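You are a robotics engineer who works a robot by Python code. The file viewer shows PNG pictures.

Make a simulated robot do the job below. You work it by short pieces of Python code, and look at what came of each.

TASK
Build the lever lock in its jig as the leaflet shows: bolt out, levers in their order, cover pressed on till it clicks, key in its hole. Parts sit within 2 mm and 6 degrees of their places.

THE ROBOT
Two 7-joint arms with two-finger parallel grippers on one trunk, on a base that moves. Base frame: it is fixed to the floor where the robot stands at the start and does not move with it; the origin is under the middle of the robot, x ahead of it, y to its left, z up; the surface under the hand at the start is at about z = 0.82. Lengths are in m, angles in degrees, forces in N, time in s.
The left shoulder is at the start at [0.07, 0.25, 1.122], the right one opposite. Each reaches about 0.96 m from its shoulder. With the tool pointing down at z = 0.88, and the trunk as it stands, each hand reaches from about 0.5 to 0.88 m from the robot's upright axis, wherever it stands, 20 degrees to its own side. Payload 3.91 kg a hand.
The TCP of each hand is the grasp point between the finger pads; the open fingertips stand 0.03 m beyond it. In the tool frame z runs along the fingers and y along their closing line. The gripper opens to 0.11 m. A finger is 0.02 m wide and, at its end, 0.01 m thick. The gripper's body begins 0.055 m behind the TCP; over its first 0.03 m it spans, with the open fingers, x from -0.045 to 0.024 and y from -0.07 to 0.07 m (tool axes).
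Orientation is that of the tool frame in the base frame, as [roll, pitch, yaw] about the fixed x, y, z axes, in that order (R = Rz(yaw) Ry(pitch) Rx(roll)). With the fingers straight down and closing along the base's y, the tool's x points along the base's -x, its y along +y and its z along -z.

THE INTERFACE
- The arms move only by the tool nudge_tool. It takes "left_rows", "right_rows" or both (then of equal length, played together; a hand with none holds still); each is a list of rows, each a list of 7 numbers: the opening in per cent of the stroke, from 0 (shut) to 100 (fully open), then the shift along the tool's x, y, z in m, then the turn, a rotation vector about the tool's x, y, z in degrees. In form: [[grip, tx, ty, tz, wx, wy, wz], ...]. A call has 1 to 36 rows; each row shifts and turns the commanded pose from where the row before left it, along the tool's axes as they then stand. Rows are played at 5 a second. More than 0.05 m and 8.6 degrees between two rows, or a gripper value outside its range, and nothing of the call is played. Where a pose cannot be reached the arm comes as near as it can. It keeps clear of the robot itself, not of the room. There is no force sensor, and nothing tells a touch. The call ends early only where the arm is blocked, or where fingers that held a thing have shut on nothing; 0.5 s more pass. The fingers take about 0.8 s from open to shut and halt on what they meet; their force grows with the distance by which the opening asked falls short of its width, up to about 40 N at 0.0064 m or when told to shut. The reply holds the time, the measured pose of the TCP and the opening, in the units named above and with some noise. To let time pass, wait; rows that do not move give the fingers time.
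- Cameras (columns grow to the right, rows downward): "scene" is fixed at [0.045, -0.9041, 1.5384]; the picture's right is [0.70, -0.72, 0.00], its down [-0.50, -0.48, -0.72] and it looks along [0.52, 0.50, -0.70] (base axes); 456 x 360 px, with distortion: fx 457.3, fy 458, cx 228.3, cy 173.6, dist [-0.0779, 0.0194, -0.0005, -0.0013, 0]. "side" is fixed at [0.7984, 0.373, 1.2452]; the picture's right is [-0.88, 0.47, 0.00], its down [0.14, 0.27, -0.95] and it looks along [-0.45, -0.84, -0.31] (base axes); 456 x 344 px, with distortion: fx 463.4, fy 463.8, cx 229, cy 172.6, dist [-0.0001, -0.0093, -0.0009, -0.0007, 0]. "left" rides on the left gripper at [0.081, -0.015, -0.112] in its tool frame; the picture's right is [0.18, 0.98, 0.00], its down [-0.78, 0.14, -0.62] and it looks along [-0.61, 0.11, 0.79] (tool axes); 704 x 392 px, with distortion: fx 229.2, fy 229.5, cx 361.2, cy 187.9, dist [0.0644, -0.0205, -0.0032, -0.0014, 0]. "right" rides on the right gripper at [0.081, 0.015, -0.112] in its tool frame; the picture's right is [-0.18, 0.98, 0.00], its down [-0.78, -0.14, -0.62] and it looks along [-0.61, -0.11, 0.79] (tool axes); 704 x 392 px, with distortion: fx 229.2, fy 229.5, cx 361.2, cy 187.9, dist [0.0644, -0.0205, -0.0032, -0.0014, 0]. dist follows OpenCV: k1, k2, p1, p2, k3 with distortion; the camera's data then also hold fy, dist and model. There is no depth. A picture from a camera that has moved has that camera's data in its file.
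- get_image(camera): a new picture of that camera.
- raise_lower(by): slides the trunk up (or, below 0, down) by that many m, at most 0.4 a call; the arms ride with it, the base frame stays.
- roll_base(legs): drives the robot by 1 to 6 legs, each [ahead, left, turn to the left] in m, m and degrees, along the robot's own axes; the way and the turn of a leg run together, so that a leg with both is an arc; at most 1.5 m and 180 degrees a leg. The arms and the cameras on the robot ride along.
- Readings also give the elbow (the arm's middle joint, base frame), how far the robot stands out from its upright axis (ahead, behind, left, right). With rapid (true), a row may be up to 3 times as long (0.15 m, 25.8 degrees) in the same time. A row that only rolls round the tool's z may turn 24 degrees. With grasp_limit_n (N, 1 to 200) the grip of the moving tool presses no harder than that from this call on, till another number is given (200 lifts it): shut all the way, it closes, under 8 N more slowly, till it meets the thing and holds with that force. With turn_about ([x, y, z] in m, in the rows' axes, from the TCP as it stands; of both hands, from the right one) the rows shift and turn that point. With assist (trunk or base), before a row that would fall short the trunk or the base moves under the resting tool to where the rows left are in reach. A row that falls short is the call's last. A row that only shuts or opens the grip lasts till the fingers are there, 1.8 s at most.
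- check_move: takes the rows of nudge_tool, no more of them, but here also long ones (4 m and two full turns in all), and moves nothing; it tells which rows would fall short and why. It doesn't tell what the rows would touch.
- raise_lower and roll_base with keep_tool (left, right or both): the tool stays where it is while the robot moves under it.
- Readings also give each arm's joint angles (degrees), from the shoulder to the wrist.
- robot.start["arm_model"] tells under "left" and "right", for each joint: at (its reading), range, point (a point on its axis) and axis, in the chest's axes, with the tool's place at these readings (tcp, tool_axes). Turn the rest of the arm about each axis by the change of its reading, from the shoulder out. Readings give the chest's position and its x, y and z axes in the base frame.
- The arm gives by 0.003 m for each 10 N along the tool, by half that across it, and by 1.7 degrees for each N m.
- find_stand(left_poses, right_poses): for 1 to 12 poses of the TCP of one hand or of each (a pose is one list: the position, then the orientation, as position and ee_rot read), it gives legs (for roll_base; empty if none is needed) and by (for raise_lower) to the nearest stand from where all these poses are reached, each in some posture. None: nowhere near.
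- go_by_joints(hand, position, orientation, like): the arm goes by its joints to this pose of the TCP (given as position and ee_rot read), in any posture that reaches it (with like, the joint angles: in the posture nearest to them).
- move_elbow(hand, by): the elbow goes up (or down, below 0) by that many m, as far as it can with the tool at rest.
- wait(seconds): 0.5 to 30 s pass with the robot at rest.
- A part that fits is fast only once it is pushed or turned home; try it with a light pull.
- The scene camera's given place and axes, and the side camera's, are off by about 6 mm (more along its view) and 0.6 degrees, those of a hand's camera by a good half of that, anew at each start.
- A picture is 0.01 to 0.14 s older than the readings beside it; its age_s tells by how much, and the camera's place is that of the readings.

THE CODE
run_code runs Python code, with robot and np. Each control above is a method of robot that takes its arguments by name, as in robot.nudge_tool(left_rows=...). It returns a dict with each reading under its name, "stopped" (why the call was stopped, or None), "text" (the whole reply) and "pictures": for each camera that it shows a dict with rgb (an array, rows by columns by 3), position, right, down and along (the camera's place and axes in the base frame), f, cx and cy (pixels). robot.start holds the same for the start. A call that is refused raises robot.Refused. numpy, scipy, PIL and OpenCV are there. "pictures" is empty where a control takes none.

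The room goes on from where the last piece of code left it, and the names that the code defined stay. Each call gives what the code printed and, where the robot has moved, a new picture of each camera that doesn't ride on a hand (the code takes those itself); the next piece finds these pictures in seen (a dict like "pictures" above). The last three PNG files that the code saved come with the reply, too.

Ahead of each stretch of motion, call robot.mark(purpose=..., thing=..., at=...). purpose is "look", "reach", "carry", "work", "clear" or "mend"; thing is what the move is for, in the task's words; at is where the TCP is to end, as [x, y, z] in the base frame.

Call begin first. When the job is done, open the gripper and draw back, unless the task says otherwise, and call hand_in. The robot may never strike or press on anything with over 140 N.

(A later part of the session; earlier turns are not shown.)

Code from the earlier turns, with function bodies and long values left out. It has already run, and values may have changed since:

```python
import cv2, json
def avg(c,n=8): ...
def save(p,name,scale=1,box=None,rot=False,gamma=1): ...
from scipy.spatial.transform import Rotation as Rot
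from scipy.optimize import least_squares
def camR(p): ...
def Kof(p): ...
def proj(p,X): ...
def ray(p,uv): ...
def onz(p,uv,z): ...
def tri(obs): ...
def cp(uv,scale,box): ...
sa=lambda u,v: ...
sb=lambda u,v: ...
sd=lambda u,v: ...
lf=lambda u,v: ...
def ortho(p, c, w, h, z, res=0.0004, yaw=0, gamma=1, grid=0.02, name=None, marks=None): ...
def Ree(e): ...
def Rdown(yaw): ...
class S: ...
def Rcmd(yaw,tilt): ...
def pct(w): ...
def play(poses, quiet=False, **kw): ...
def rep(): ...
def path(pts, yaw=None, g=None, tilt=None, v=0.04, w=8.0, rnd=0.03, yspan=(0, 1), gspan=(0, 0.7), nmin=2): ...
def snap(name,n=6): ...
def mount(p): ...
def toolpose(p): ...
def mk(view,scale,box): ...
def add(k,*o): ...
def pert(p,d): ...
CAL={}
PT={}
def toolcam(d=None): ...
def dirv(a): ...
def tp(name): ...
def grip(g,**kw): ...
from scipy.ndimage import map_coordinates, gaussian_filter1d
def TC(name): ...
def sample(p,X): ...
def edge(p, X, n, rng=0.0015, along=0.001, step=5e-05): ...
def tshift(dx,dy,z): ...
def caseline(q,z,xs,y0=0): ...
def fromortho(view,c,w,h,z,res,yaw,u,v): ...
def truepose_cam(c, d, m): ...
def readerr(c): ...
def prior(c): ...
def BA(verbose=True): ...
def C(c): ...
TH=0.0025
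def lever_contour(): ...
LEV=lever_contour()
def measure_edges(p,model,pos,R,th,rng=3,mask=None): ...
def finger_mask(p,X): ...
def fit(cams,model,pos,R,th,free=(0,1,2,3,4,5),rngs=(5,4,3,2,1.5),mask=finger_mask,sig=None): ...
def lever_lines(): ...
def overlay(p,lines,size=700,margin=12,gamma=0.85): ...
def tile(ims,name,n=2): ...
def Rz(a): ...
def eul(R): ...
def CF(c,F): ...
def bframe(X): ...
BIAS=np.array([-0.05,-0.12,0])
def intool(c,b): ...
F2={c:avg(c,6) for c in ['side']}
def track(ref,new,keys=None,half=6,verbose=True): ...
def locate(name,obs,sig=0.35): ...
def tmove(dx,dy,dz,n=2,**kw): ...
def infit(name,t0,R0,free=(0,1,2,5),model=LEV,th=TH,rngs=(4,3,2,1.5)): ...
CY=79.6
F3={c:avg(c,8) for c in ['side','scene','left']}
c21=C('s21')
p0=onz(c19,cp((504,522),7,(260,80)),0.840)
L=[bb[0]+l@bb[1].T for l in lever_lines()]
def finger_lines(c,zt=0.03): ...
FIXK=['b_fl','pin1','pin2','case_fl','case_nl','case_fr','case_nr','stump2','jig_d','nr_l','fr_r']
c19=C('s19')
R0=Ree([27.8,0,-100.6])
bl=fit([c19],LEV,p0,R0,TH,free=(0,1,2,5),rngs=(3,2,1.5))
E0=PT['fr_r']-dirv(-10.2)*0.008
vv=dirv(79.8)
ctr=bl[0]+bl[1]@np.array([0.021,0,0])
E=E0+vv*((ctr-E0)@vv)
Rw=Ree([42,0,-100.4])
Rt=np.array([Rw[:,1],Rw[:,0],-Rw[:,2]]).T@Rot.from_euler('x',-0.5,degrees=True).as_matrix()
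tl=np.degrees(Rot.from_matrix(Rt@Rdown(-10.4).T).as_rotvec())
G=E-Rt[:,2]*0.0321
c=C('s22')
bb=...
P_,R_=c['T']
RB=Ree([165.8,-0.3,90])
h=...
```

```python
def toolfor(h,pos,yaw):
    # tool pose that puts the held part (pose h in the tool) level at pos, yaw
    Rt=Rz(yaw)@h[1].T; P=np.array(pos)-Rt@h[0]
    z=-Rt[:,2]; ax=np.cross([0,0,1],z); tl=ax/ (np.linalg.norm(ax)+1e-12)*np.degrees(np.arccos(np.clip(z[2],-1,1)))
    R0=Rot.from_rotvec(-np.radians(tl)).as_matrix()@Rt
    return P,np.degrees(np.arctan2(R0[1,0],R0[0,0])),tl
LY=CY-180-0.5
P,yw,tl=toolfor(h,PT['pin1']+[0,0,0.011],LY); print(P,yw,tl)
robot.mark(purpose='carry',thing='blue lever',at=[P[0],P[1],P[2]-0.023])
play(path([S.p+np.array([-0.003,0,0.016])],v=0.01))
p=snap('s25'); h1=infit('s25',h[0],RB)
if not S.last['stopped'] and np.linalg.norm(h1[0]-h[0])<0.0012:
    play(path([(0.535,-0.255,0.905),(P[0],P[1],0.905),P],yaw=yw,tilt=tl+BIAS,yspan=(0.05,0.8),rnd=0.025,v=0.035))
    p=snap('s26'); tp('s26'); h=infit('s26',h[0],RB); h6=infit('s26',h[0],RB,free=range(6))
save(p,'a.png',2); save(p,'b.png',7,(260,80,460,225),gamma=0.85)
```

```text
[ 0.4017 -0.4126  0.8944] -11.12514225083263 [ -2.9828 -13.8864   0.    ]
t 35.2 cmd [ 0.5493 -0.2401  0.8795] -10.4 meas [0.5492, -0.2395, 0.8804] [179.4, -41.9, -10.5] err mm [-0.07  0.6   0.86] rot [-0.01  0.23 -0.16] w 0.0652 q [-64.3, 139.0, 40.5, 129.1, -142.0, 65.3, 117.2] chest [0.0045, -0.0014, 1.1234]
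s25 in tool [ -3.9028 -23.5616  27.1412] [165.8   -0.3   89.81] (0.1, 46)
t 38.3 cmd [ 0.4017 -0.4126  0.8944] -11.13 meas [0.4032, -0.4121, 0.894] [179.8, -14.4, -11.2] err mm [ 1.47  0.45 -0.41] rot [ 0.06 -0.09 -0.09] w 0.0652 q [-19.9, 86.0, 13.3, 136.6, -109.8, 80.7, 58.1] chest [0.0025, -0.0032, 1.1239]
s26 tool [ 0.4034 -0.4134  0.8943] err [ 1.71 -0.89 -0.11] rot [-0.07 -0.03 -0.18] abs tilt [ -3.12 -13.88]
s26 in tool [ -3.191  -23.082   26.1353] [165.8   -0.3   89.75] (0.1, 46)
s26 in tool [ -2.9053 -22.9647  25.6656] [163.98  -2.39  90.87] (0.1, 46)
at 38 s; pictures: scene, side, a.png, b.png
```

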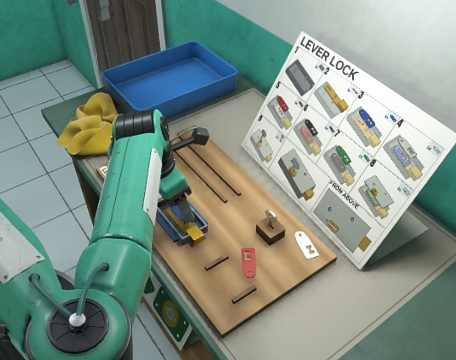

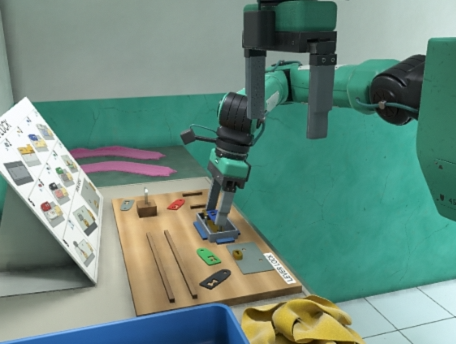

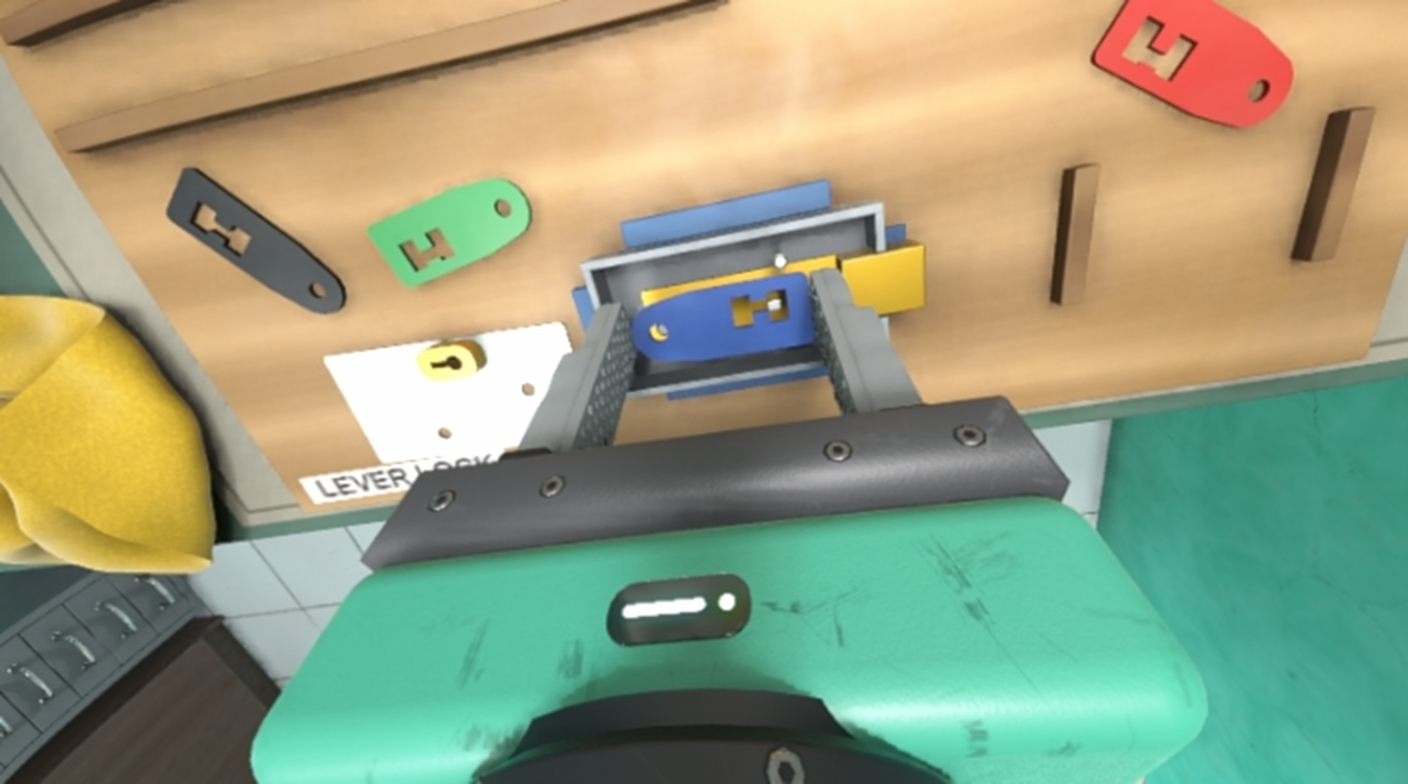

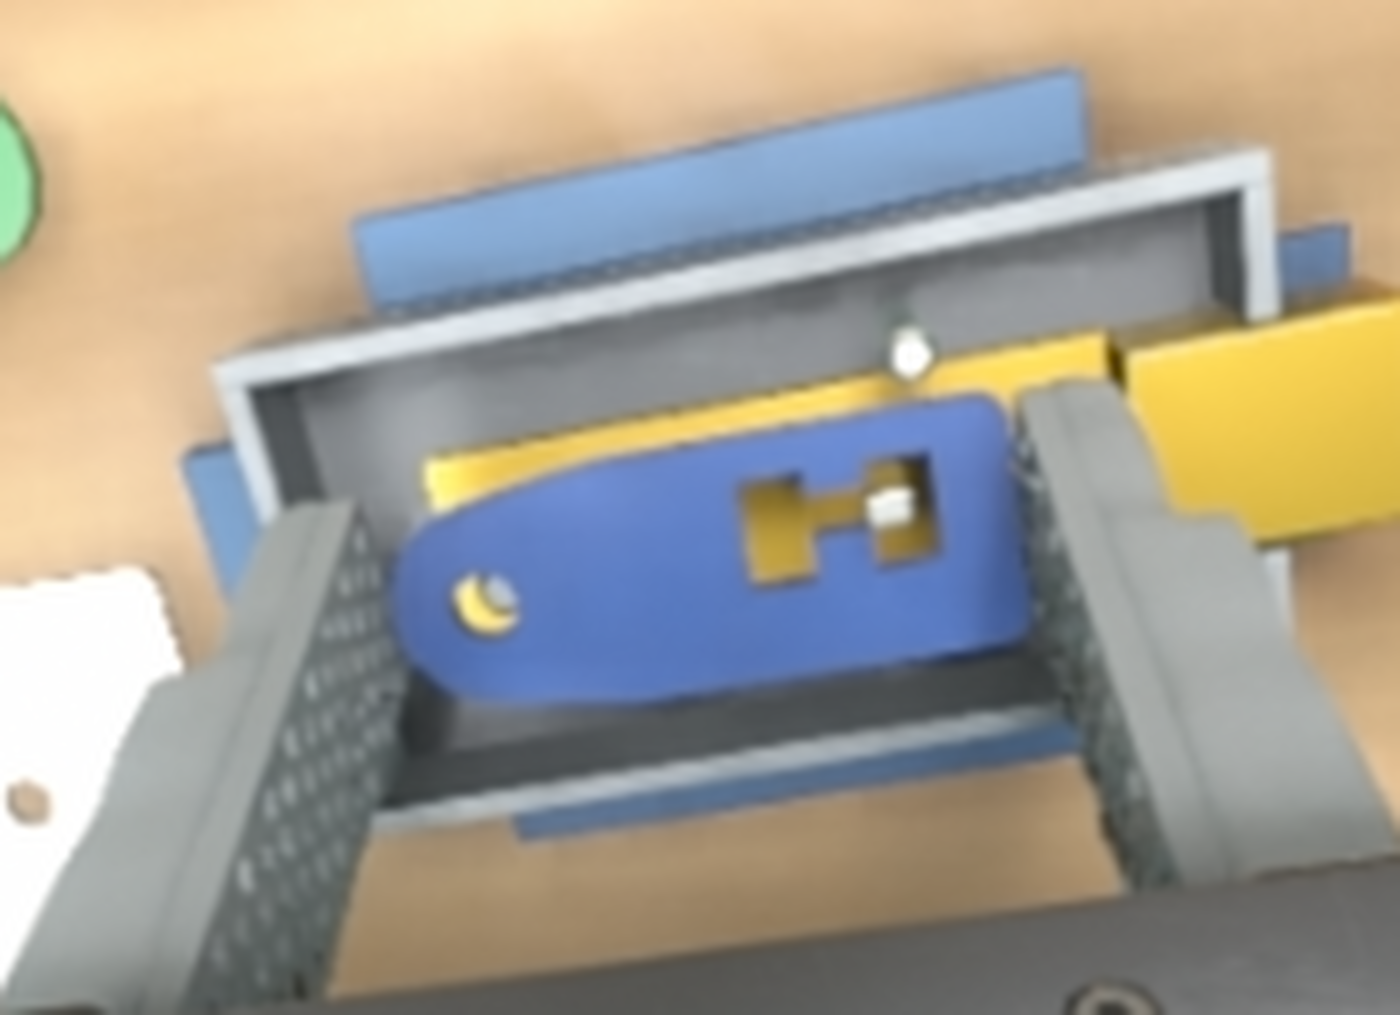

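```python
z26=mk('s26',7,(260,80)); f26=mk('s26',2,(0,0))
for k,o in {'pin2':z26(911,353),'case_fl':z26(213,363),'case_fr':z26(1270,148),'jig_d':z26(354,224),'jig_c':z26(1083,68),'stump2':z26(890,508),'green_h':f26(503,207.5),'black_h':f26(318,290.5),'red_h':f26(1259.5,90),'cov_h1':f26(444.5,433),'cov_h2':z26(29,803),'bt2_r':z26(422,462)}.items(): add(k,o)
BA(False); print({k:PT[k] for k in ['pin1','pin2','stump2','case_nl','case_fl','case_nr','case_fr']})
def mkmodel(segs):
    pts=[];nr=[]
    for a,b,n in segs:
        a=np.array(a,float);b=np.array(b,float);d=(b-a)/np.linalg.norm(b-a)
        for t in np.linspace(0,1,n): pts.append(a+(b-a)*t); nr.append([d[1],-d[0]])
    return np.c_[np.array(pts)*1e-3,np.zeros(len(pts))],np.c_[np.array(nr),np.zeros(len(pts))],np.ones(len(pts),bool)
CASEC=mkmodel([((-20,-27.5),(80,-27.5),26),((80,27.5),(-20,27.5),26),((-24.3,23),(-24.3,-23),14),((83.9,15),(83.9,24),4),((83.9,-24),(83.9,-15),4)])
CP=PT['pin1'].copy(); CP[2]=0.852; CR=Rz(CY-180)
def ridge(c,rng,mask):
    Pm,Nm,_=CASEC; X=CP+Pm@CR.T; N=Nm@CR.T; T=np.cross([0,0,1],N); st=5e-5
    s=np.arange(-rng-0.003,rng+0.003,st); a=np.linspace(-0.0015,0.0015,5)
    I=sample(c,X[:,None,None]+s[None,:,None,None]*N[:,None,None]+a[None,None,:,None]*T[:,None,None]).mean(2)
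    G=gaussian_filter1d(I@np.array([.3,.5,.2]),6,axis=1,order=1); k=int(0.00145/st)
    sc=np.sqrt(np.clip(np.roll(G,k,1),0,None)*np.clip(-np.roll(G,-k,1),0,None)); sc[:,np.abs(s)>rng]=0
    i=sc.argmax(1); ok=(sc.max(1)>0.6)&mask(c,X+N*0.002)&mask(c,X-N*0.002)&(proj(c,X)[:,1]>5)
    Y=X+s[i][:,None]*N; uv=proj(c,Y); t=proj(c,Y+T*1e-4)-uv; t/=np.linalg.norm(t,axis=1)[:,None]+1e-12
    return X[ok],uv[ok],np.c_[t[:,1],-t[:,0]][ok],s[i],ok
def locate_case(name,held=None,pts={},verbose=False):
    def mask(c,X):
        m=finger_mask(c,X)
        if held is not None:
            poly=proj(toolcam(),held).astype(np.float32)
            m&=np.array([cv2.pointPolygonTest(poly,(float(u),float(v)),True)<-3 for u,v in proj(c,X)])
        return m
    pr=prior(name); CAL.setdefault(name,pr)
    for rng in (0.003,0.0015,0.001):
        X,U,N,off,ok=ridge(C(name),rng,mask)
        def f(x):
            c=truepose_cam(name,x*1e-3,CAL['m'])
            return np.r_[((proj(c,X)-U)*N).sum(1)/0.4,np.ravel([(proj(c,PT[k])-uv)/0.3 for k,uv in pts.items()]),(x*1e-3-pr)/np.r_[[1e-3]*3,[1.5e-3]*3]]
        s=least_squares(f,CAL[name]*1e3,loss='soft_l1',f_scale=1.5); CAL[name]=s.x*1e-3
    print(name,'dev',np.round(s.x,2),'prior',np.round(pr*1e3,2),'n',[int(ok[a:b].sum()) for a,b in [(0,26),(26,52),(52,66),(66,74)]],'res px',round(float(np.median(np.abs(f(s.x)[:len(X)])))*0.4,2))
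    if verbose: print(np.round(np.where(ok,off*1e3,np.nan),2))
def relcase(name,h):
    P_,R_=C(name)['T']; w=P_+R_@h[0]; Rw=R_@h[1]
    d=CR.T@(w-CP)*1e3; e=eul(CR.T@Rw); print(name,'part in case frame (mm from pin, z from rim)',np.round(d,2),e); return d,e
def outline(h): return h[0]+lever_lines()[0]@h[1].T
for n in ['s24','s25','s26']: hh=infit(n,h[0],RB)
h=infit('s26',np.array([-3.6,-23.3,26.7])*1e-3,RB,free=(0,1,5))
relcase('s26',h); print(CAL['s26']*1e3)
locate_case('s26',outline(h),verbose=True); relcase('s26',h); print('stump',CR.T@(PT['stump2']-CP)*1e3,'pin2',CR.T@(PT['pin2']-CP)*1e3)
```

```text
mount [ 2.1256  1.1919 -3.9215  0.5274 -2.1999  1.7475] sd [0.2364 0.3408 0.5962 1.6349 1.301  1.2057] tool pos [ 0.0822  0.0169 -0.1158] fo [-0.6484  0.6477  0.0316  0.1095]
scene [-5.33 -1.46 -6.45 -0.4   4.53  4.41] rms 0.26 []
side [ 2.06  1.39  1.91 -2.47  2.04  0.65] rms 0.38 [('pin2', array([ 0.2, -1.2])), ('head_in_l', array([-0.2, -1. ])), ('head_in_r', array([-1.2, -0. ]))]
left [ 1.26  2.91 -6.27 -6.76 -0.38  5.37] rms 0.68 [('b_fl', array([-0.6,  1.7]))]
s0 [-0.27 -0.41 -0.03  0.3   1.88  0.35] rms 0.24 []
s1 [-1.42  0.06  1.52  2.37  5.28  4.23] rms 0.26 []
s10 [-0.79  0.61  0.49 -0.23  1.78  1.11] rms 0.2 []
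s11 [-1.49  1.22  0.08 -0.12 -0.55 -3.21] rms 0.17 []
s12 [-0.92  0.34  2.6   1.14  1.58 -0.22] rms 0.17 []
s13 [-0.5  -0.65 -0.01  2.52 -2.05  0.14] rms 0.23 []
s2 [-0.92  0.23  0.46  1.96  3.81  0.43] rms 0.22 []
s26 [ 1.19  0.13 -0.22 -0.63 -0.16 -2.88] rms 0.17 []
s3 [-0.59  0.94 -0.59  2.82  3.42  0.36] rms 0.17 []
s4 [-0.67  0.31  0.04  2.99  3.66  1.38] rms 0.12 []
{'pin1': array([ 0.4091, -0.3902,  0.8562]), 'pin2': array([ 0.4171, -0.4403,  0.8561]), 'stump2': array([ 0.4012, -0.4329,  0.8511]), 'case_nl': array([ 0.3856, -0.3597,  0.8518]), 'case_fl': array([ 0.4423, -0.3699,  0.8516]), 'case_nr': array([ 0.3657, -0.4691,  0.8523]), 'case_fr': array([ 0.4222, -0.4796,  0.8523])}
s24 in tool [ -3.7399 -23.5298  26.9905] [165.8   -0.3   89.78] (0.08, 46)
s25 in tool [ -3.9581 -23.5938  27.2619] [165.8   -0.3   89.83] (0.1, 46)
s26 in tool [ -3.2385 -23.0897  26.224 ] [165.8   -0.3   89.75] (0.09, 46)
s26 in tool [ -3.5228 -23.2568  26.7   ] [165.8   -0.3   89.75] (0.1, 46)
s26 part in case frame (mm from pin, z from rim) [-0.07  1.54 15.33] [ 0.14 -0.08 -0.6 ]
[ 1.1866  0.1333 -0.2159 -0.6268 -0.1612 -2.8777]
s26 dev [ 0.99  0.21 -0.75 -0.26  0.71 -2.61] prior [ 0.84 -0.2  -0.03 -0.31 -0.01 -1.8 ] n [20, 26, 3, 4] res px 0.11
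[-0.15 -0.   -0.05 -0.15 -0.05  0.05 -0.05 -0.15 -0.1  -0.   -0.1  -0.2  -0.15 -0.1  -0.1  -0.15 -0.15 -0.1  -0.   -0.1    nan   nan   nan   nan   nan   nan
 -0.   -0.   -0.    0.05 -0.   -0.   -0.05 -0.   -0.   -0.05 -0.05 -0.   -0.   -0.   -0.05 -0.1  -0.05 -0.05 -0.05 -0.05 -0.1  -0.1  -0.1  -0.15 -0.2  -0.15
  0.25  0.4   0.35   nan   nan   nan   nan   nan   nan   nan   nan   nan   nan   nan  0.15  0.15  0.15  0.2    nan   nan   nan   nan]
s26 part in case frame (mm from pin, z from rim) [-0.11  1.3  14.79] [ 0.09 -0.07 -0.59]
stump [43.4811 -0.0198 -0.9068] pin2 [47.8741 16.9314  4.1448]
at 38 s; pictures: none, as the robot has not moved
```

```python
def cmove(dx,dy,dz,dyaw=0,v=0.005,about=None,**kw):
    q=S.p+CR@np.array([dx,dy,dz])*1e-3
    if dyaw and about is not None:
        r=S.R@about; q=q+r-Rz(dyaw)@r
    return play(path([q],yaw=S.yaw+dyaw,v=v,**kw))
def circ(c,r): return np.array([c+r*dirv(a) for a in range(0,361,20)])
def show(name,h,fn='b.png',size=1100,margin=22):
    c=C(name); P_,R_=c['T']
    L=[P_+(h[0]+l@h[1].T)@R_.T for l in lever_lines()]+[circ(PT['pin1'],0.002),circ(PT['pin2'],0.002)]
    overlay(c,L,size,margin).save(fn)
cmove(0,-1.4,-7.2)
p=snap('s27'); hh=infit('s27',h[0],RB); h=infit('s27',h[0],RB,free=(0,1,5)); locate_case('s27',outline(h)); relcase('s27',h); show('s27',h)
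```

```text
t 39.2 cmd [ 0.4003 -0.4123  0.8872] -11.13 meas [0.401, -0.4127, 0.887] [179.7, -14.2, -11.3] err mm [ 0.65 -0.4  -0.21] rot [ 0.    0.13 -0.22] w 0.0652 q [-20.5, 85.4, 12.7, 136.5, -111.1, 80.3, 58.0] chest [0.0025, -0.0031, 1.1239]
s27 in tool [ -3.1818 -22.9026  26.028 ] [165.8   -0.3   89.65] (0.1, 41)
s27 in tool [ -3.6382 -23.2836  26.7   ] [165.8   -0.3   89.55] (0.1, 41)
s27 dev [ 1.15 -0.58 -0.89 -0.75  2.28 -3.48] prior [ 0.71  0.03 -0.23 -0.81  1.48 -3.24] n [19, 26, 3, 4] res px 0.08
s27 part in case frame (mm from pin, z from rim) [0.63 0.07 7.41] [ 0.01 -0.16 -0.45]
at 39 s; pictures: scene, side, b.png
```

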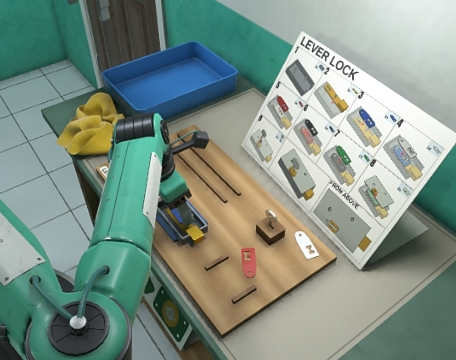

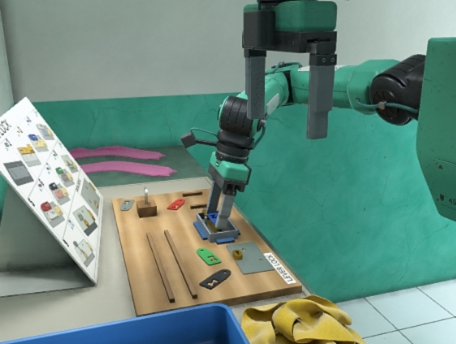

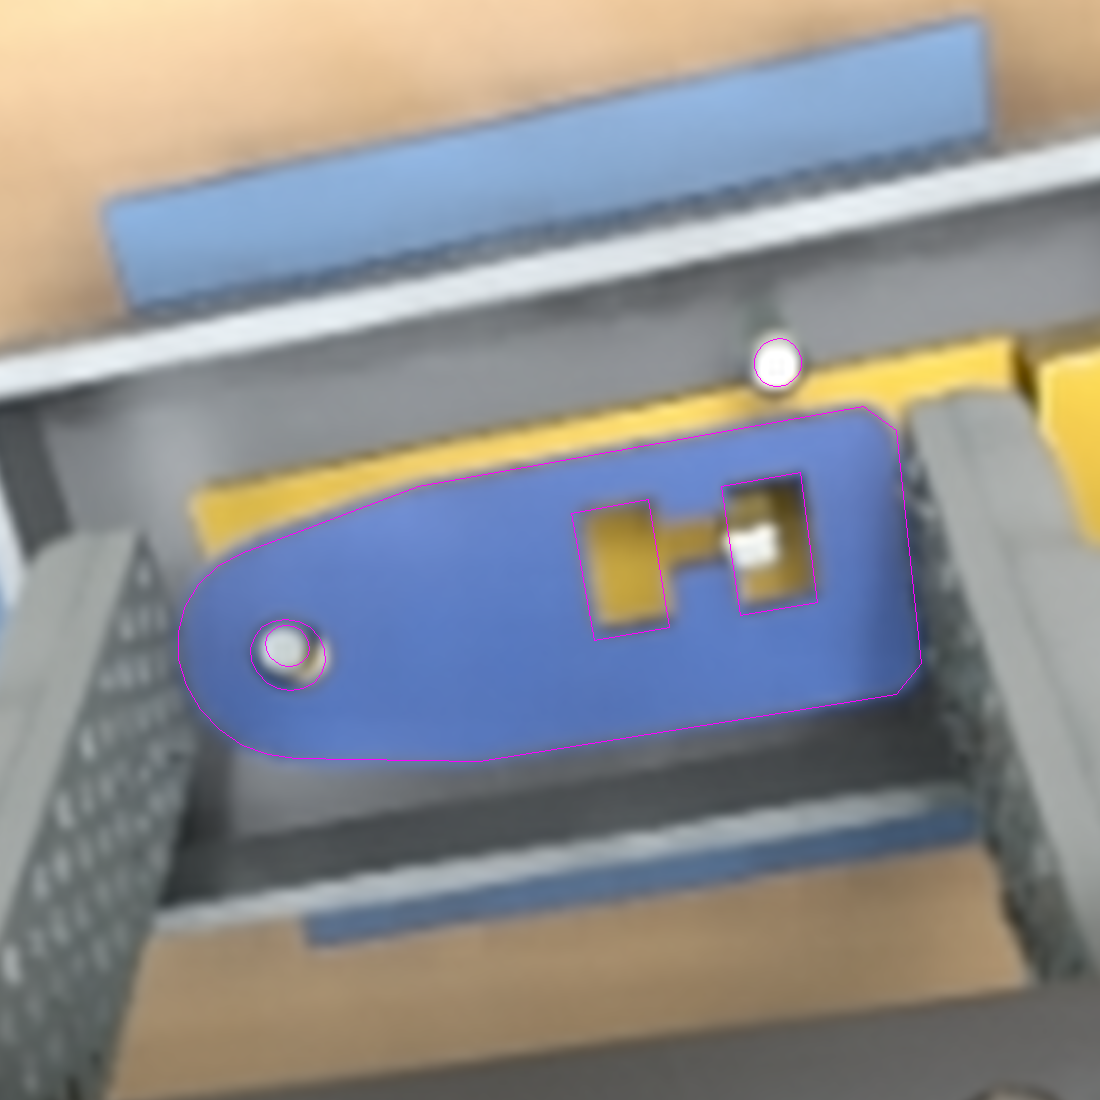

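```python
def cpath(pts,v=0.003,**kw): return play(path([S.p+CR@np.array(q)*1e-3 for q in pts],v=v,rnd=0.0005,**kw))
def crows(pts): return play([(S.p+CR@np.array(q)*1e-3,S.yaw,S.tilt,S.g) for q in pts])
crows([(-0.85,0,-0.2),(-0.85,0,-1.2),(-0.85,0,-3.2),(-0.85,0,-5.0)])
p=snap('s28'); hh=infit('s28',h[0],RB); h=infit('s28',h[0],RB,free=(0,1,5)); locate_case('s28',outline(h)); relcase('s28',h); show('s28',h)
```

```text
t 40.3 cmd [ 0.4005 -0.4115  0.8822] -11.13 meas [0.4019, -0.41, 0.8828] [179.7, -14.4, -11.2] err mm [1.4  1.47 0.59] rot [-0.03 -0.07 -0.12] w 0.0652 q [-20.5, 86.6, 11.3, 136.5, -111.6, 78.7, 58.8] chest [0.0025, -0.0031, 1.1239]
s28 in tool [ -3.4391 -23.791   26.3972] [165.8   -0.3   89.61] (0.1, 41)
s28 in tool [ -3.6348 -23.8505  26.7   ] [165.8   -0.3   89.58] (0.14, 41)
s28 dev [ 1.1  -0.29 -0.38 -0.74  0.42 -2.32] prior [ 0.58  0.28 -0.39 -0.75 -0.46 -1.75] n [18, 26, 3, 4] res px 0.08
s28 part in case frame (mm from pin, z from rim) [-1.08 -0.    2.93] [ 0.11 -0.13 -0.41]
at 40 s; pictures: scene, side, b.png
```

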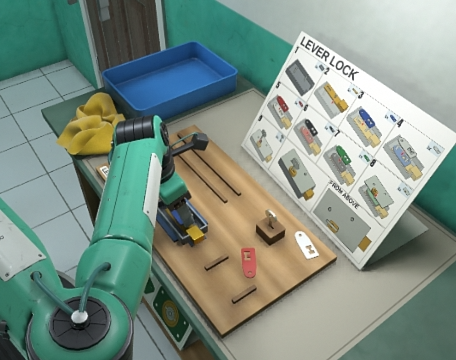

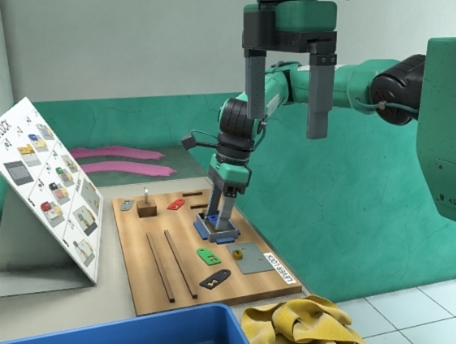

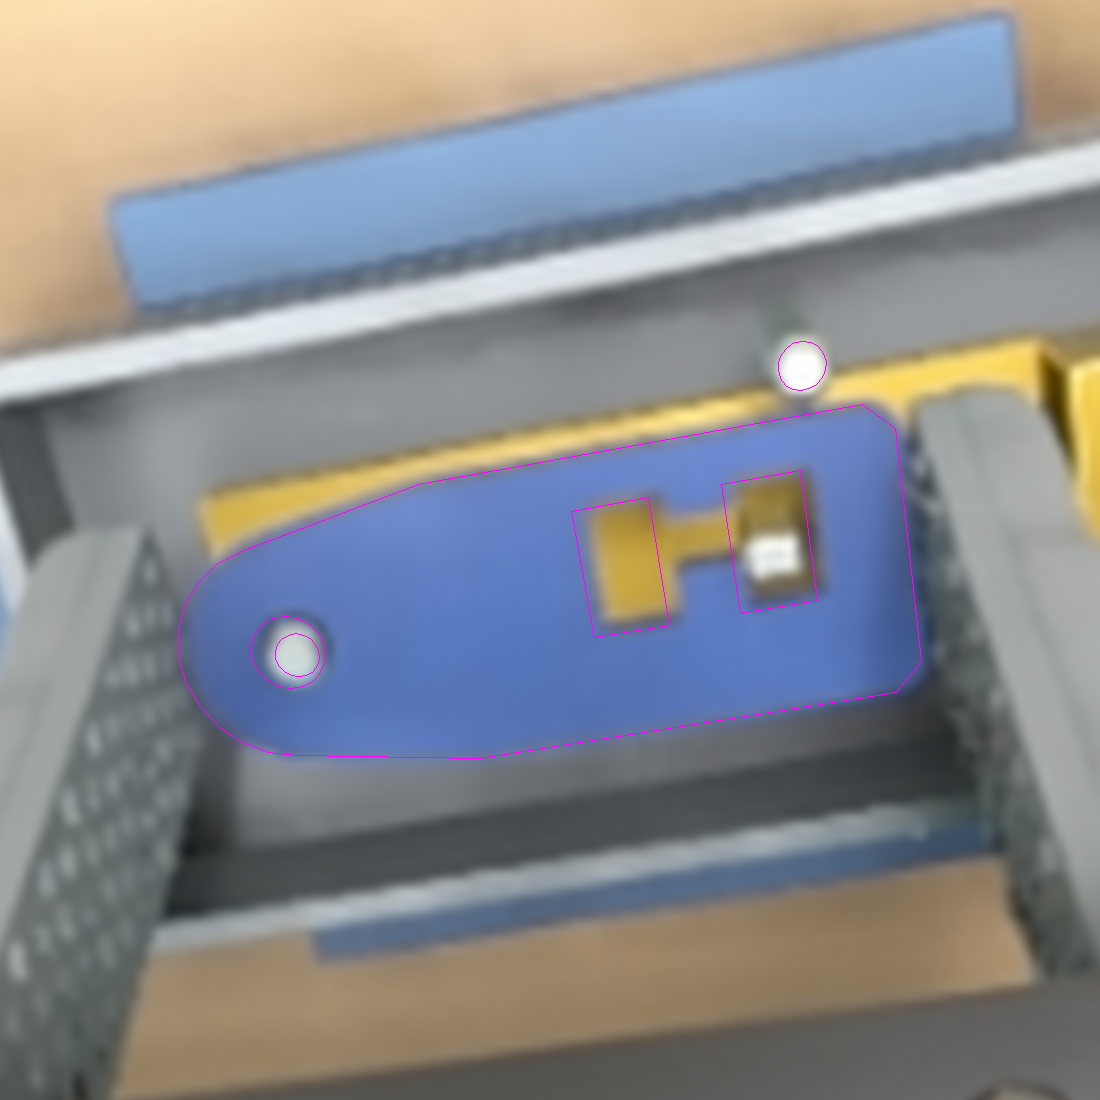

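```python
h=(np.array([-3.6,-23.2,26.7])*1e-3,Ree([165.8,-0.3,89.6]))
cmove(0.25,0,-11.0,v=0.004)
p=snap('s29'); hh=infit('s29',h[0],RB); locate_case('s29',outline(h)); relcase('s29',h); show('s29',h)
```

```text
t 41.3 cmd [ 0.4005 -0.4117  0.8712] -11.13 meas [0.4014, -0.4115, 0.8733] [179.8, -14.4, -11.3] err mm [0.94 0.21 2.09] rot [ 0.06 -0.09 -0.19] w 0.0652 q [-21.0, 86.8, 9.7, 136.1, -112.8, 77.0, 59.1] chest [0.0026, -0.003, 1.1239]
s29 in tool [ -5.0326 -24.1282  29.3184] [165.8  -0.3  90.3] (0.2, 43)
s29 dev [ 1.25 -0.71  0.67  0.78  1.15 -2.84] prior [ 0.44 -0.02  0.74  0.69 -0.15 -2.18] n [19, 26, 4, 4] res px 0.12
s29 part in case frame (mm from pin, z from rim) [ 0.18  0.23 -6.99] [ 0.05 -0.05 -0.46]
at 41 s; pictures: scene, side, b.png
```

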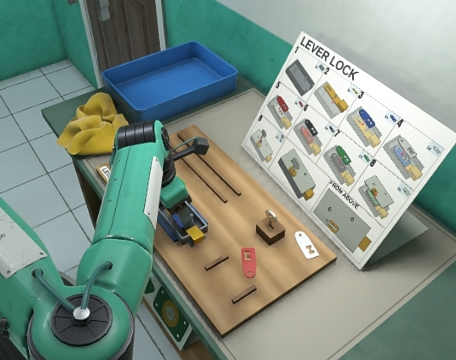

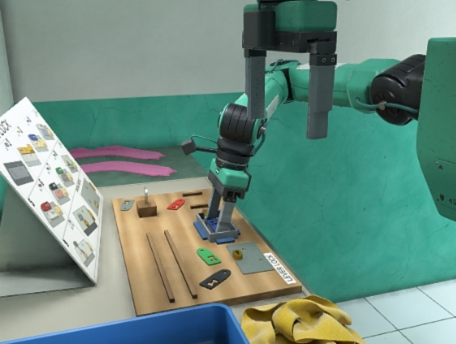

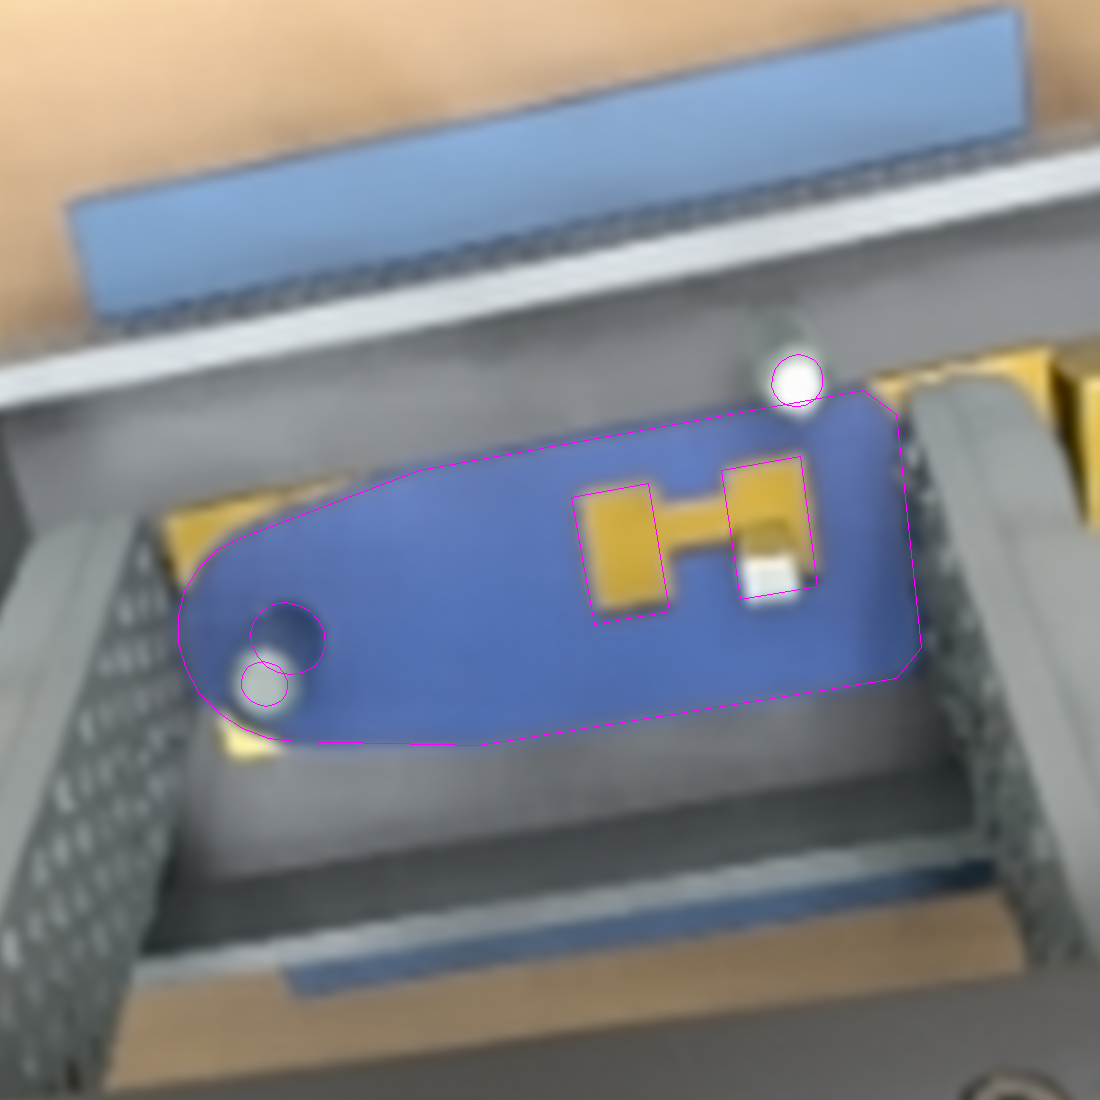

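```python
robot.mark(purpose='clear',thing='blue lever',at=[S.p[0],S.p[1],0.91])
play([(S.p+[0,0,0.0008],S.yaw,S.tilt,pct(0.069))]*3)
play(path([(S.p[0],S.p[1],0.908)],v=0.016))
p=snap('s30'); locate_case('s30')
c=C('s30'); bb=fit([c],LEV,CP+[0,0,-0.0115],CR,TH,free=(0,1,2,5),rngs=(2,1.5,1)); print(CR.T@(bb[0]-CP)*1e3,eul(CR.T@bb[1]),bb[2])
def nominal(k): return [CP+[0,0,-0.014+k*TH]+l@CR.T for l in lever_lines()]
overlay(c,nominal(1),1100,25).save('b.png')
wl=fit([C('scene'),C('s0')],LEV,PT['white_h'],Rz(-114),TH,free=(0,1,5),rngs=(2,1.5,1)); print('white',wl[0],eul(wl[1]),wl[2])
rl=fit([C('s26')],LEV,[*PT['red_h'][:2],0.8346],Rz(50),TH,free=(0,1,5)); print('red',rl[0],eul(rl[1]),rl[2])
print('leaflet',onz(C('scene'),(360,269.5),0.8225))
```

```text
t 42.1 cmd [ 0.4005 -0.4117  0.872 ] -11.13 meas [0.4012, -0.4112, 0.8733] [179.8, -14.2, -11.2] err mm [0.74 0.51 1.29] rot [ 0.1   0.11 -0.09] w 0.0694 q [-21.0, 86.5, 10.1, 136.2, -112.7, 77.4, 59.0] chest [0.0025, -0.0031, 1.1239]
t 43.1 cmd [ 0.4005 -0.4117  0.908 ] -11.13 meas [0.4006, -0.411, 0.9094] [179.8, -14.2, -11.2] err mm [0.14 0.71 1.4 ] rot [ 0.1   0.11 -0.09] w 0.0694 q [-18.3, 84.6, 15.4, 137.1, -107.9, 84.0, 57.3] chest [0.0026, -0.0029, 1.1239]
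s30 dev [ 0.59  0.13  0.81  0.84  1.39 -2.31] prior [-0.    0.28  0.49  0.86  0.77 -1.57] n [21, 26, 4, 4] res px 0.11
[ -0.6888  -0.0362 -11.642 ] [ 0.    0.   -0.03] (0.11, 58)
white [ 0.5401 -0.6188  0.8349] [   0.      0.   -115.79] (0.3, 122)
red [ 0.4068 -0.6048  0.8346] [ 0.    0.   45.98] (0.1, 49)
leaflet [ 0.5608 -0.7467  0.8225]
at 43 s; pictures: scene, side, b.png
```

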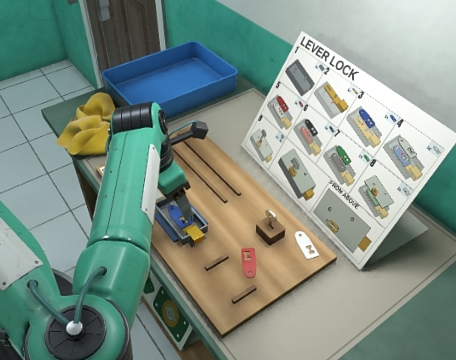

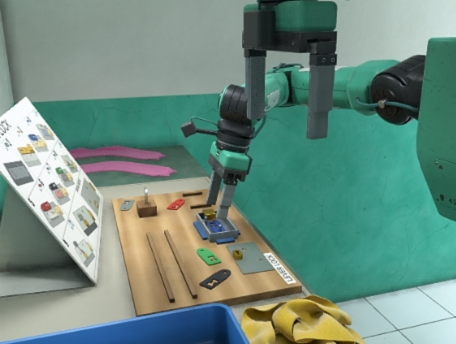

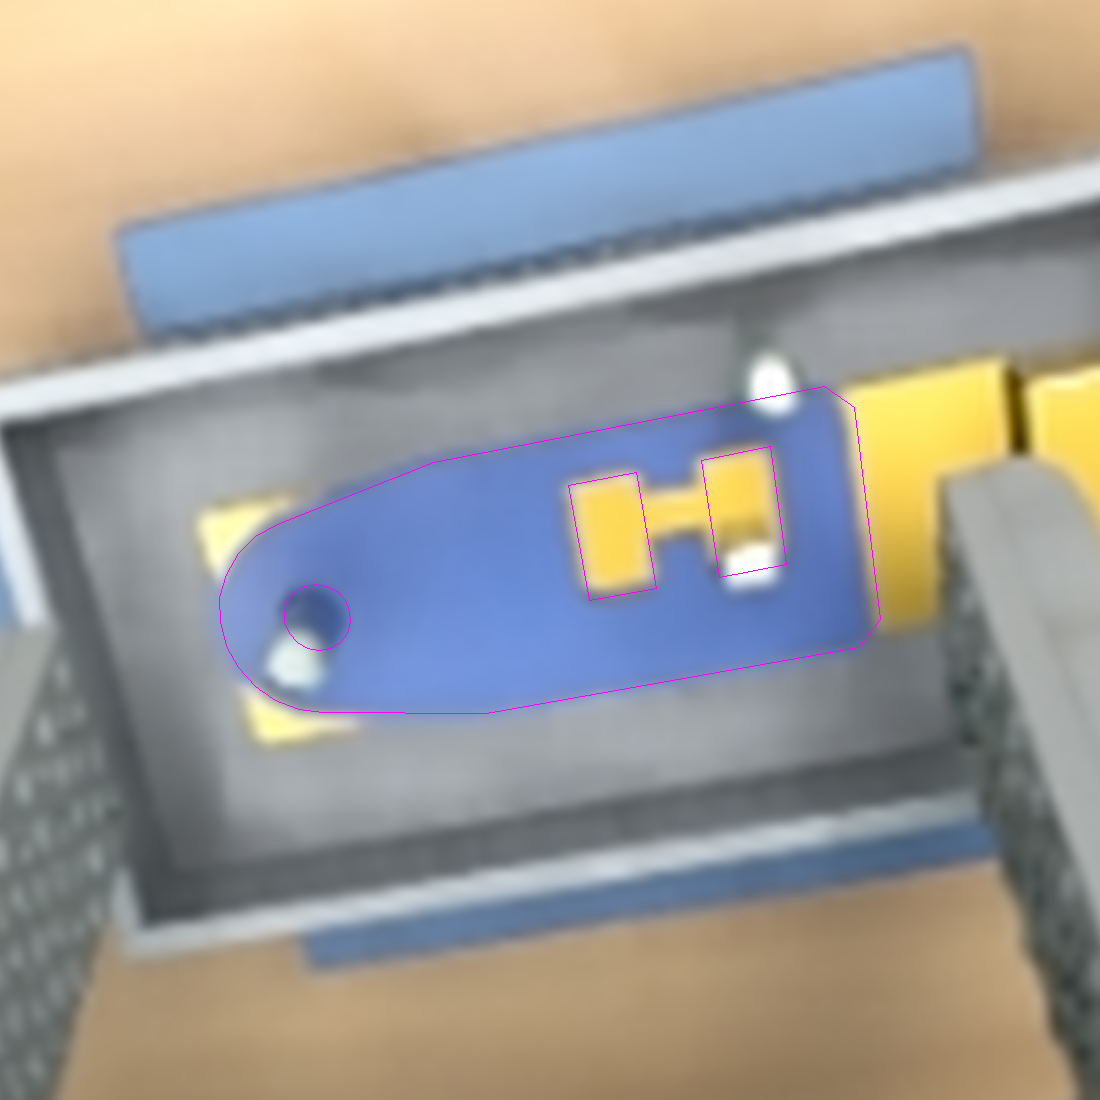

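```python
tlc,e=tri([(C('scene'),cp((394,35),6,(236,25))),(C('left'),np.array([108.3,283.2]))]); n=np.array([0.966,-0.259,0])
lean=(tlc-PT['leaf_bl'])@n/(tlc[2]-PT['leaf_bl'][2]); print(tlc,e,np.degrees(np.arctan(lean)))
GX=0.028
G=wl[0]+wl[1]@np.array([GX,0,0]); G[2]=0.8638
clear=(PT['leaf_bl']-G)@n+lean*(0.917-0.8225); print('room beside body',clear)
if clear>0.095:
    robot.mark(purpose='reach',thing='white lever',at=[float(x) for x in G])
    play(path([(0.43,-0.48,0.95),(G[0],G[1],0.95),(G[0],G[1],0.882)],yaw=64.2,tilt=BIAS,g=pct(0.038),yspan=(0,0.75),rnd=0.04))
    p=snap('s31'); tp('s31'); c=C('s31')
    for fr in [(0,1,5),(0,1,2,5)]:
        bb=fit([c],LEV,[*wl[0][:2],0.8346],wl[1],TH,free=fr); t=intool(c,bb); print(bb[0],eul(bb[1]),bb[2],t[0]*1e3,eul(t[1]))
    save(p,'a.png',2); overlay(c,[bb[0]+l@bb[1].T for l in lever_lines()],1000,25).save('b.png')
```

```text
[ 0.8135 -0.3818  1.0845] [array([ 0.19, -0.57]), array([ 0.37, -0.89])] 29.621464002631715
room beside body 0.11255857649567455
t 47.1 cmd [ 0.528 -0.644  0.882] 64.2 meas [0.5294, -0.6444, 0.8823] [179.8, -0.1, 64.4] err mm [ 1.43 -0.39  0.3 ] rot [ 0.05 -0.1   0.2 ] w 0.0393 q [-44.2, 108.8, 21.4, 83.4, -72.8, 67.9, -63.9] chest [0.0039, -0.0023, 1.1231]
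s31 tool [ 0.5281 -0.6442  0.8817] err [ 0.12 -0.19 -0.25] rot [0.2  0.03 0.22] abs tilt [ 0.15 -0.09]
[ 0.5388 -0.6186  0.8346] [   0.      0.   -116.71] (0.28, 61) [27.5113 -1.4561 47.5235] [ 179.93    0.09 -178.95]
[ 0.5391 -0.6181  0.8359] [   0.      0.   -116.71] (0.2, 61) [28.1144 -1.3228 46.2453] [ 179.93    0.09 -178.94]
at 47 s; pictures: scene, side, a.png, b.png
```

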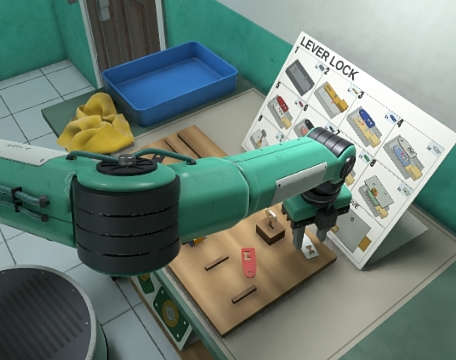

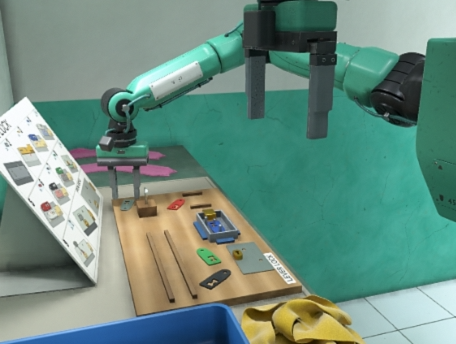

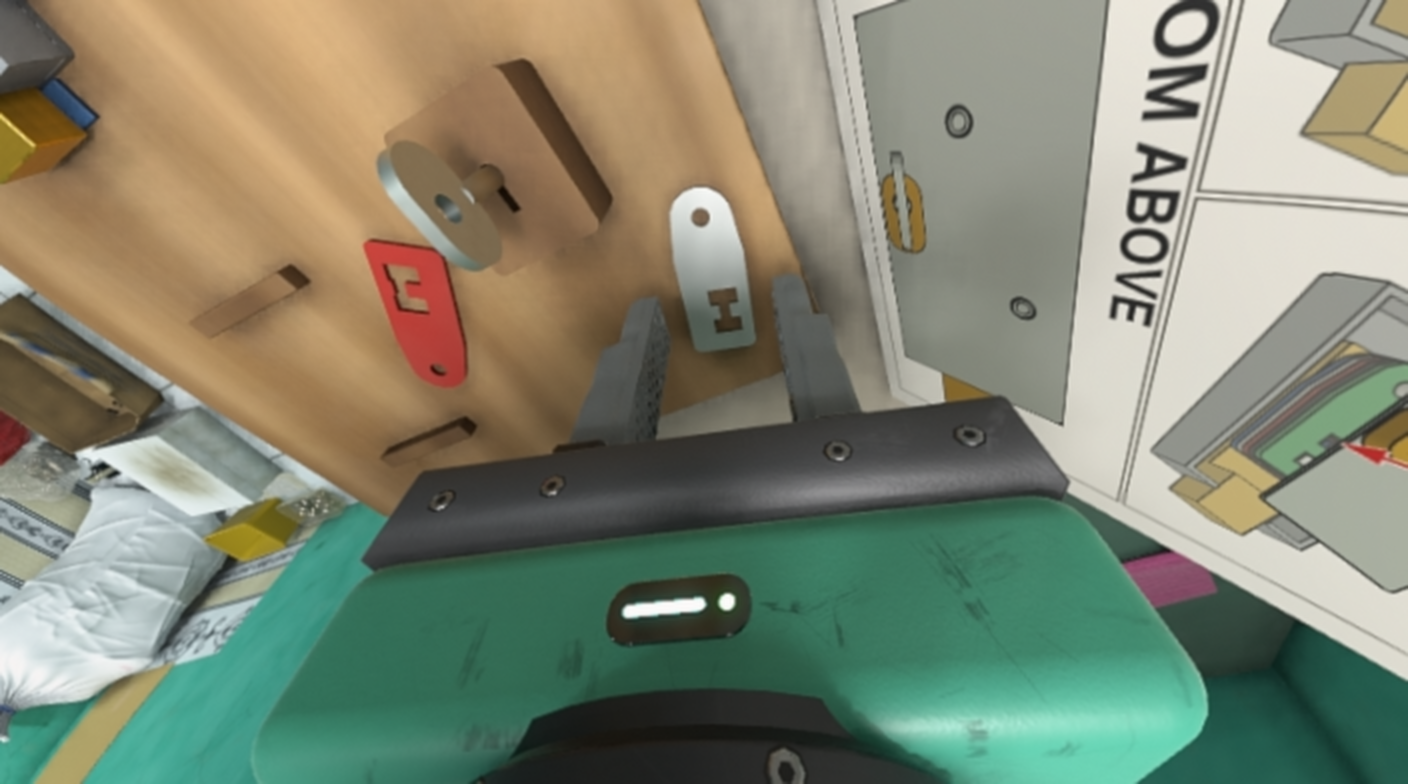

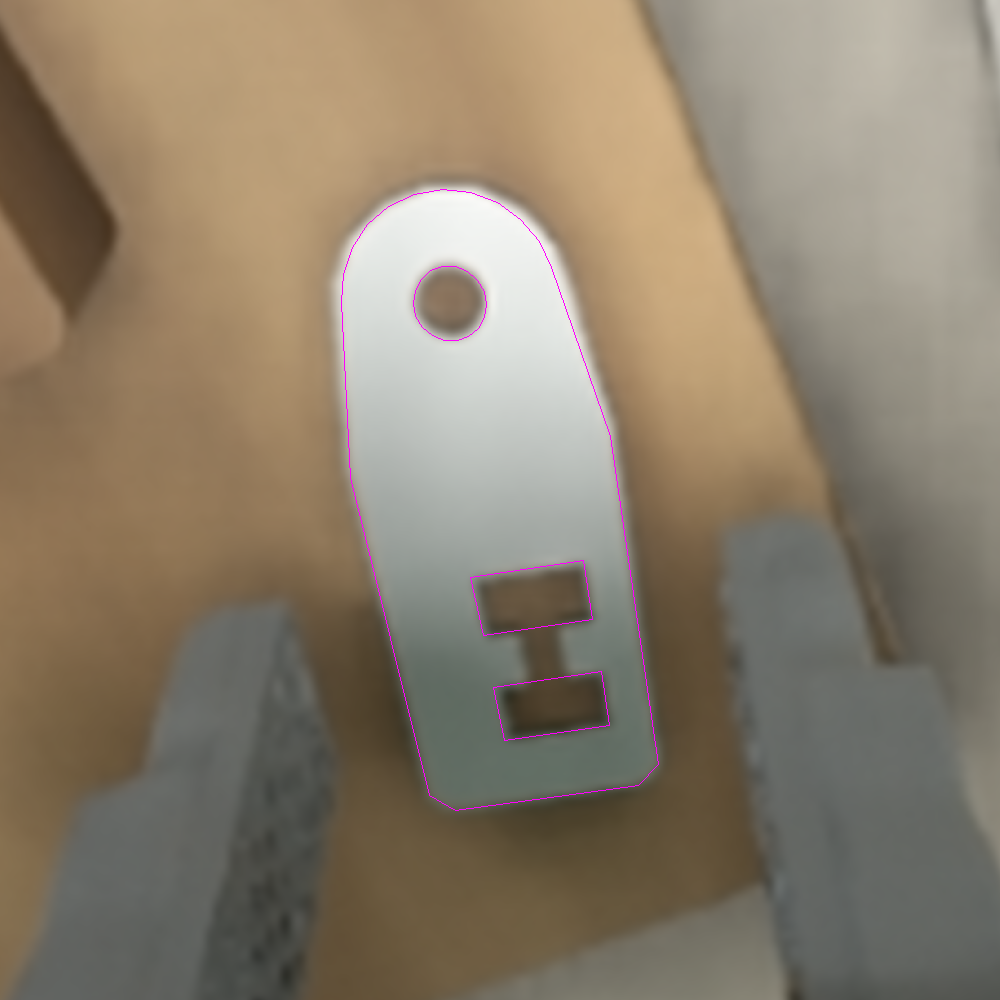

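```python
def approach(name,bb,flip,z=0.8634):
    d=CAL.get(name,prior(name)); G=bb[0]+bb[1]@np.array([GX,0,0]); G[2]=z
    yw=eul(bb[1])[2]+(180 if flip else 0)-np.degrees(d[5])*0.6; yw=S.yaw+((yw-S.yaw+180)%360-180)
    G=G-d[:3]; mid=G.copy(); mid[2]+=0.007
    play(path([mid,G],yaw=yw,v=0.008,yspan=(0,0.6),rnd=0.004))
bb=fit([c],LEV,[*wl[0][:2],0.8348],wl[1],TH,free=(0,1,5))
approach('s31',bb,True)
RP=Ree([180,0,180])
p=snap('s32'); tp('s32'); h=infit('s32',np.array([28,0,29.3])*1e-3,RP)
grip(0,grasp_limit_n=10)
p=snap('s33'); tp('s33'); h=infit('s33',np.array([28,0,29.3])*1e-3,RP)
overlay(TC('s33'),[h[0]+l@h[1].T for l in lever_lines()],1000,15).save('b.png')
```

```text
t 48.2 cmd [ 0.5261 -0.6435  0.8633] 63.19 meas [0.5265, -0.6445, 0.8648] [-180.0, -0.2, 63.3] err mm [ 0.39 -1.01  1.48] rot [0.23 0.03 0.11] w 0.039 q [-46.4, 109.0, 21.2, 83.2, -72.4, 65.6, -63.0] chest [0.0036, -0.002, 1.1232]
s32 tool [ 0.5269 -0.6443  0.8649] err [ 0.79 -0.81  1.54] rot [ 0.36 -0.1   0.09] abs tilt [ 0.31 -0.22]
s32 in tool [29.1059 -0.0788 29.1033] [180.     0.   179.79] (0.19, 61)
t 49.6 cmd [ 0.5261 -0.6435  0.8633] 63.19 meas [0.527, -0.644, 0.8648] [-180.0, -0.1, 63.3] err mm [ 0.89 -0.51  1.48] rot [0.14 0.08 0.11] w 0.026 q [-46.9, 108.7, 22.2, 83.2, -72.9, 66.1, -62.8] chest [0.0049, -0.0024, 1.1222]
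s33 tool [ 0.5278 -0.6433  0.863 ] err [ 1.65  0.15 -0.27] rot [0.24 0.08 0.1 ] abs tilt [ 0.19 -0.04]
s33 in tool [28.1886 -0.3831 30.0308] [ 180.      0.   -179.94] (0.24, 36)
at 50 s; pictures: scene, side, b.png
```

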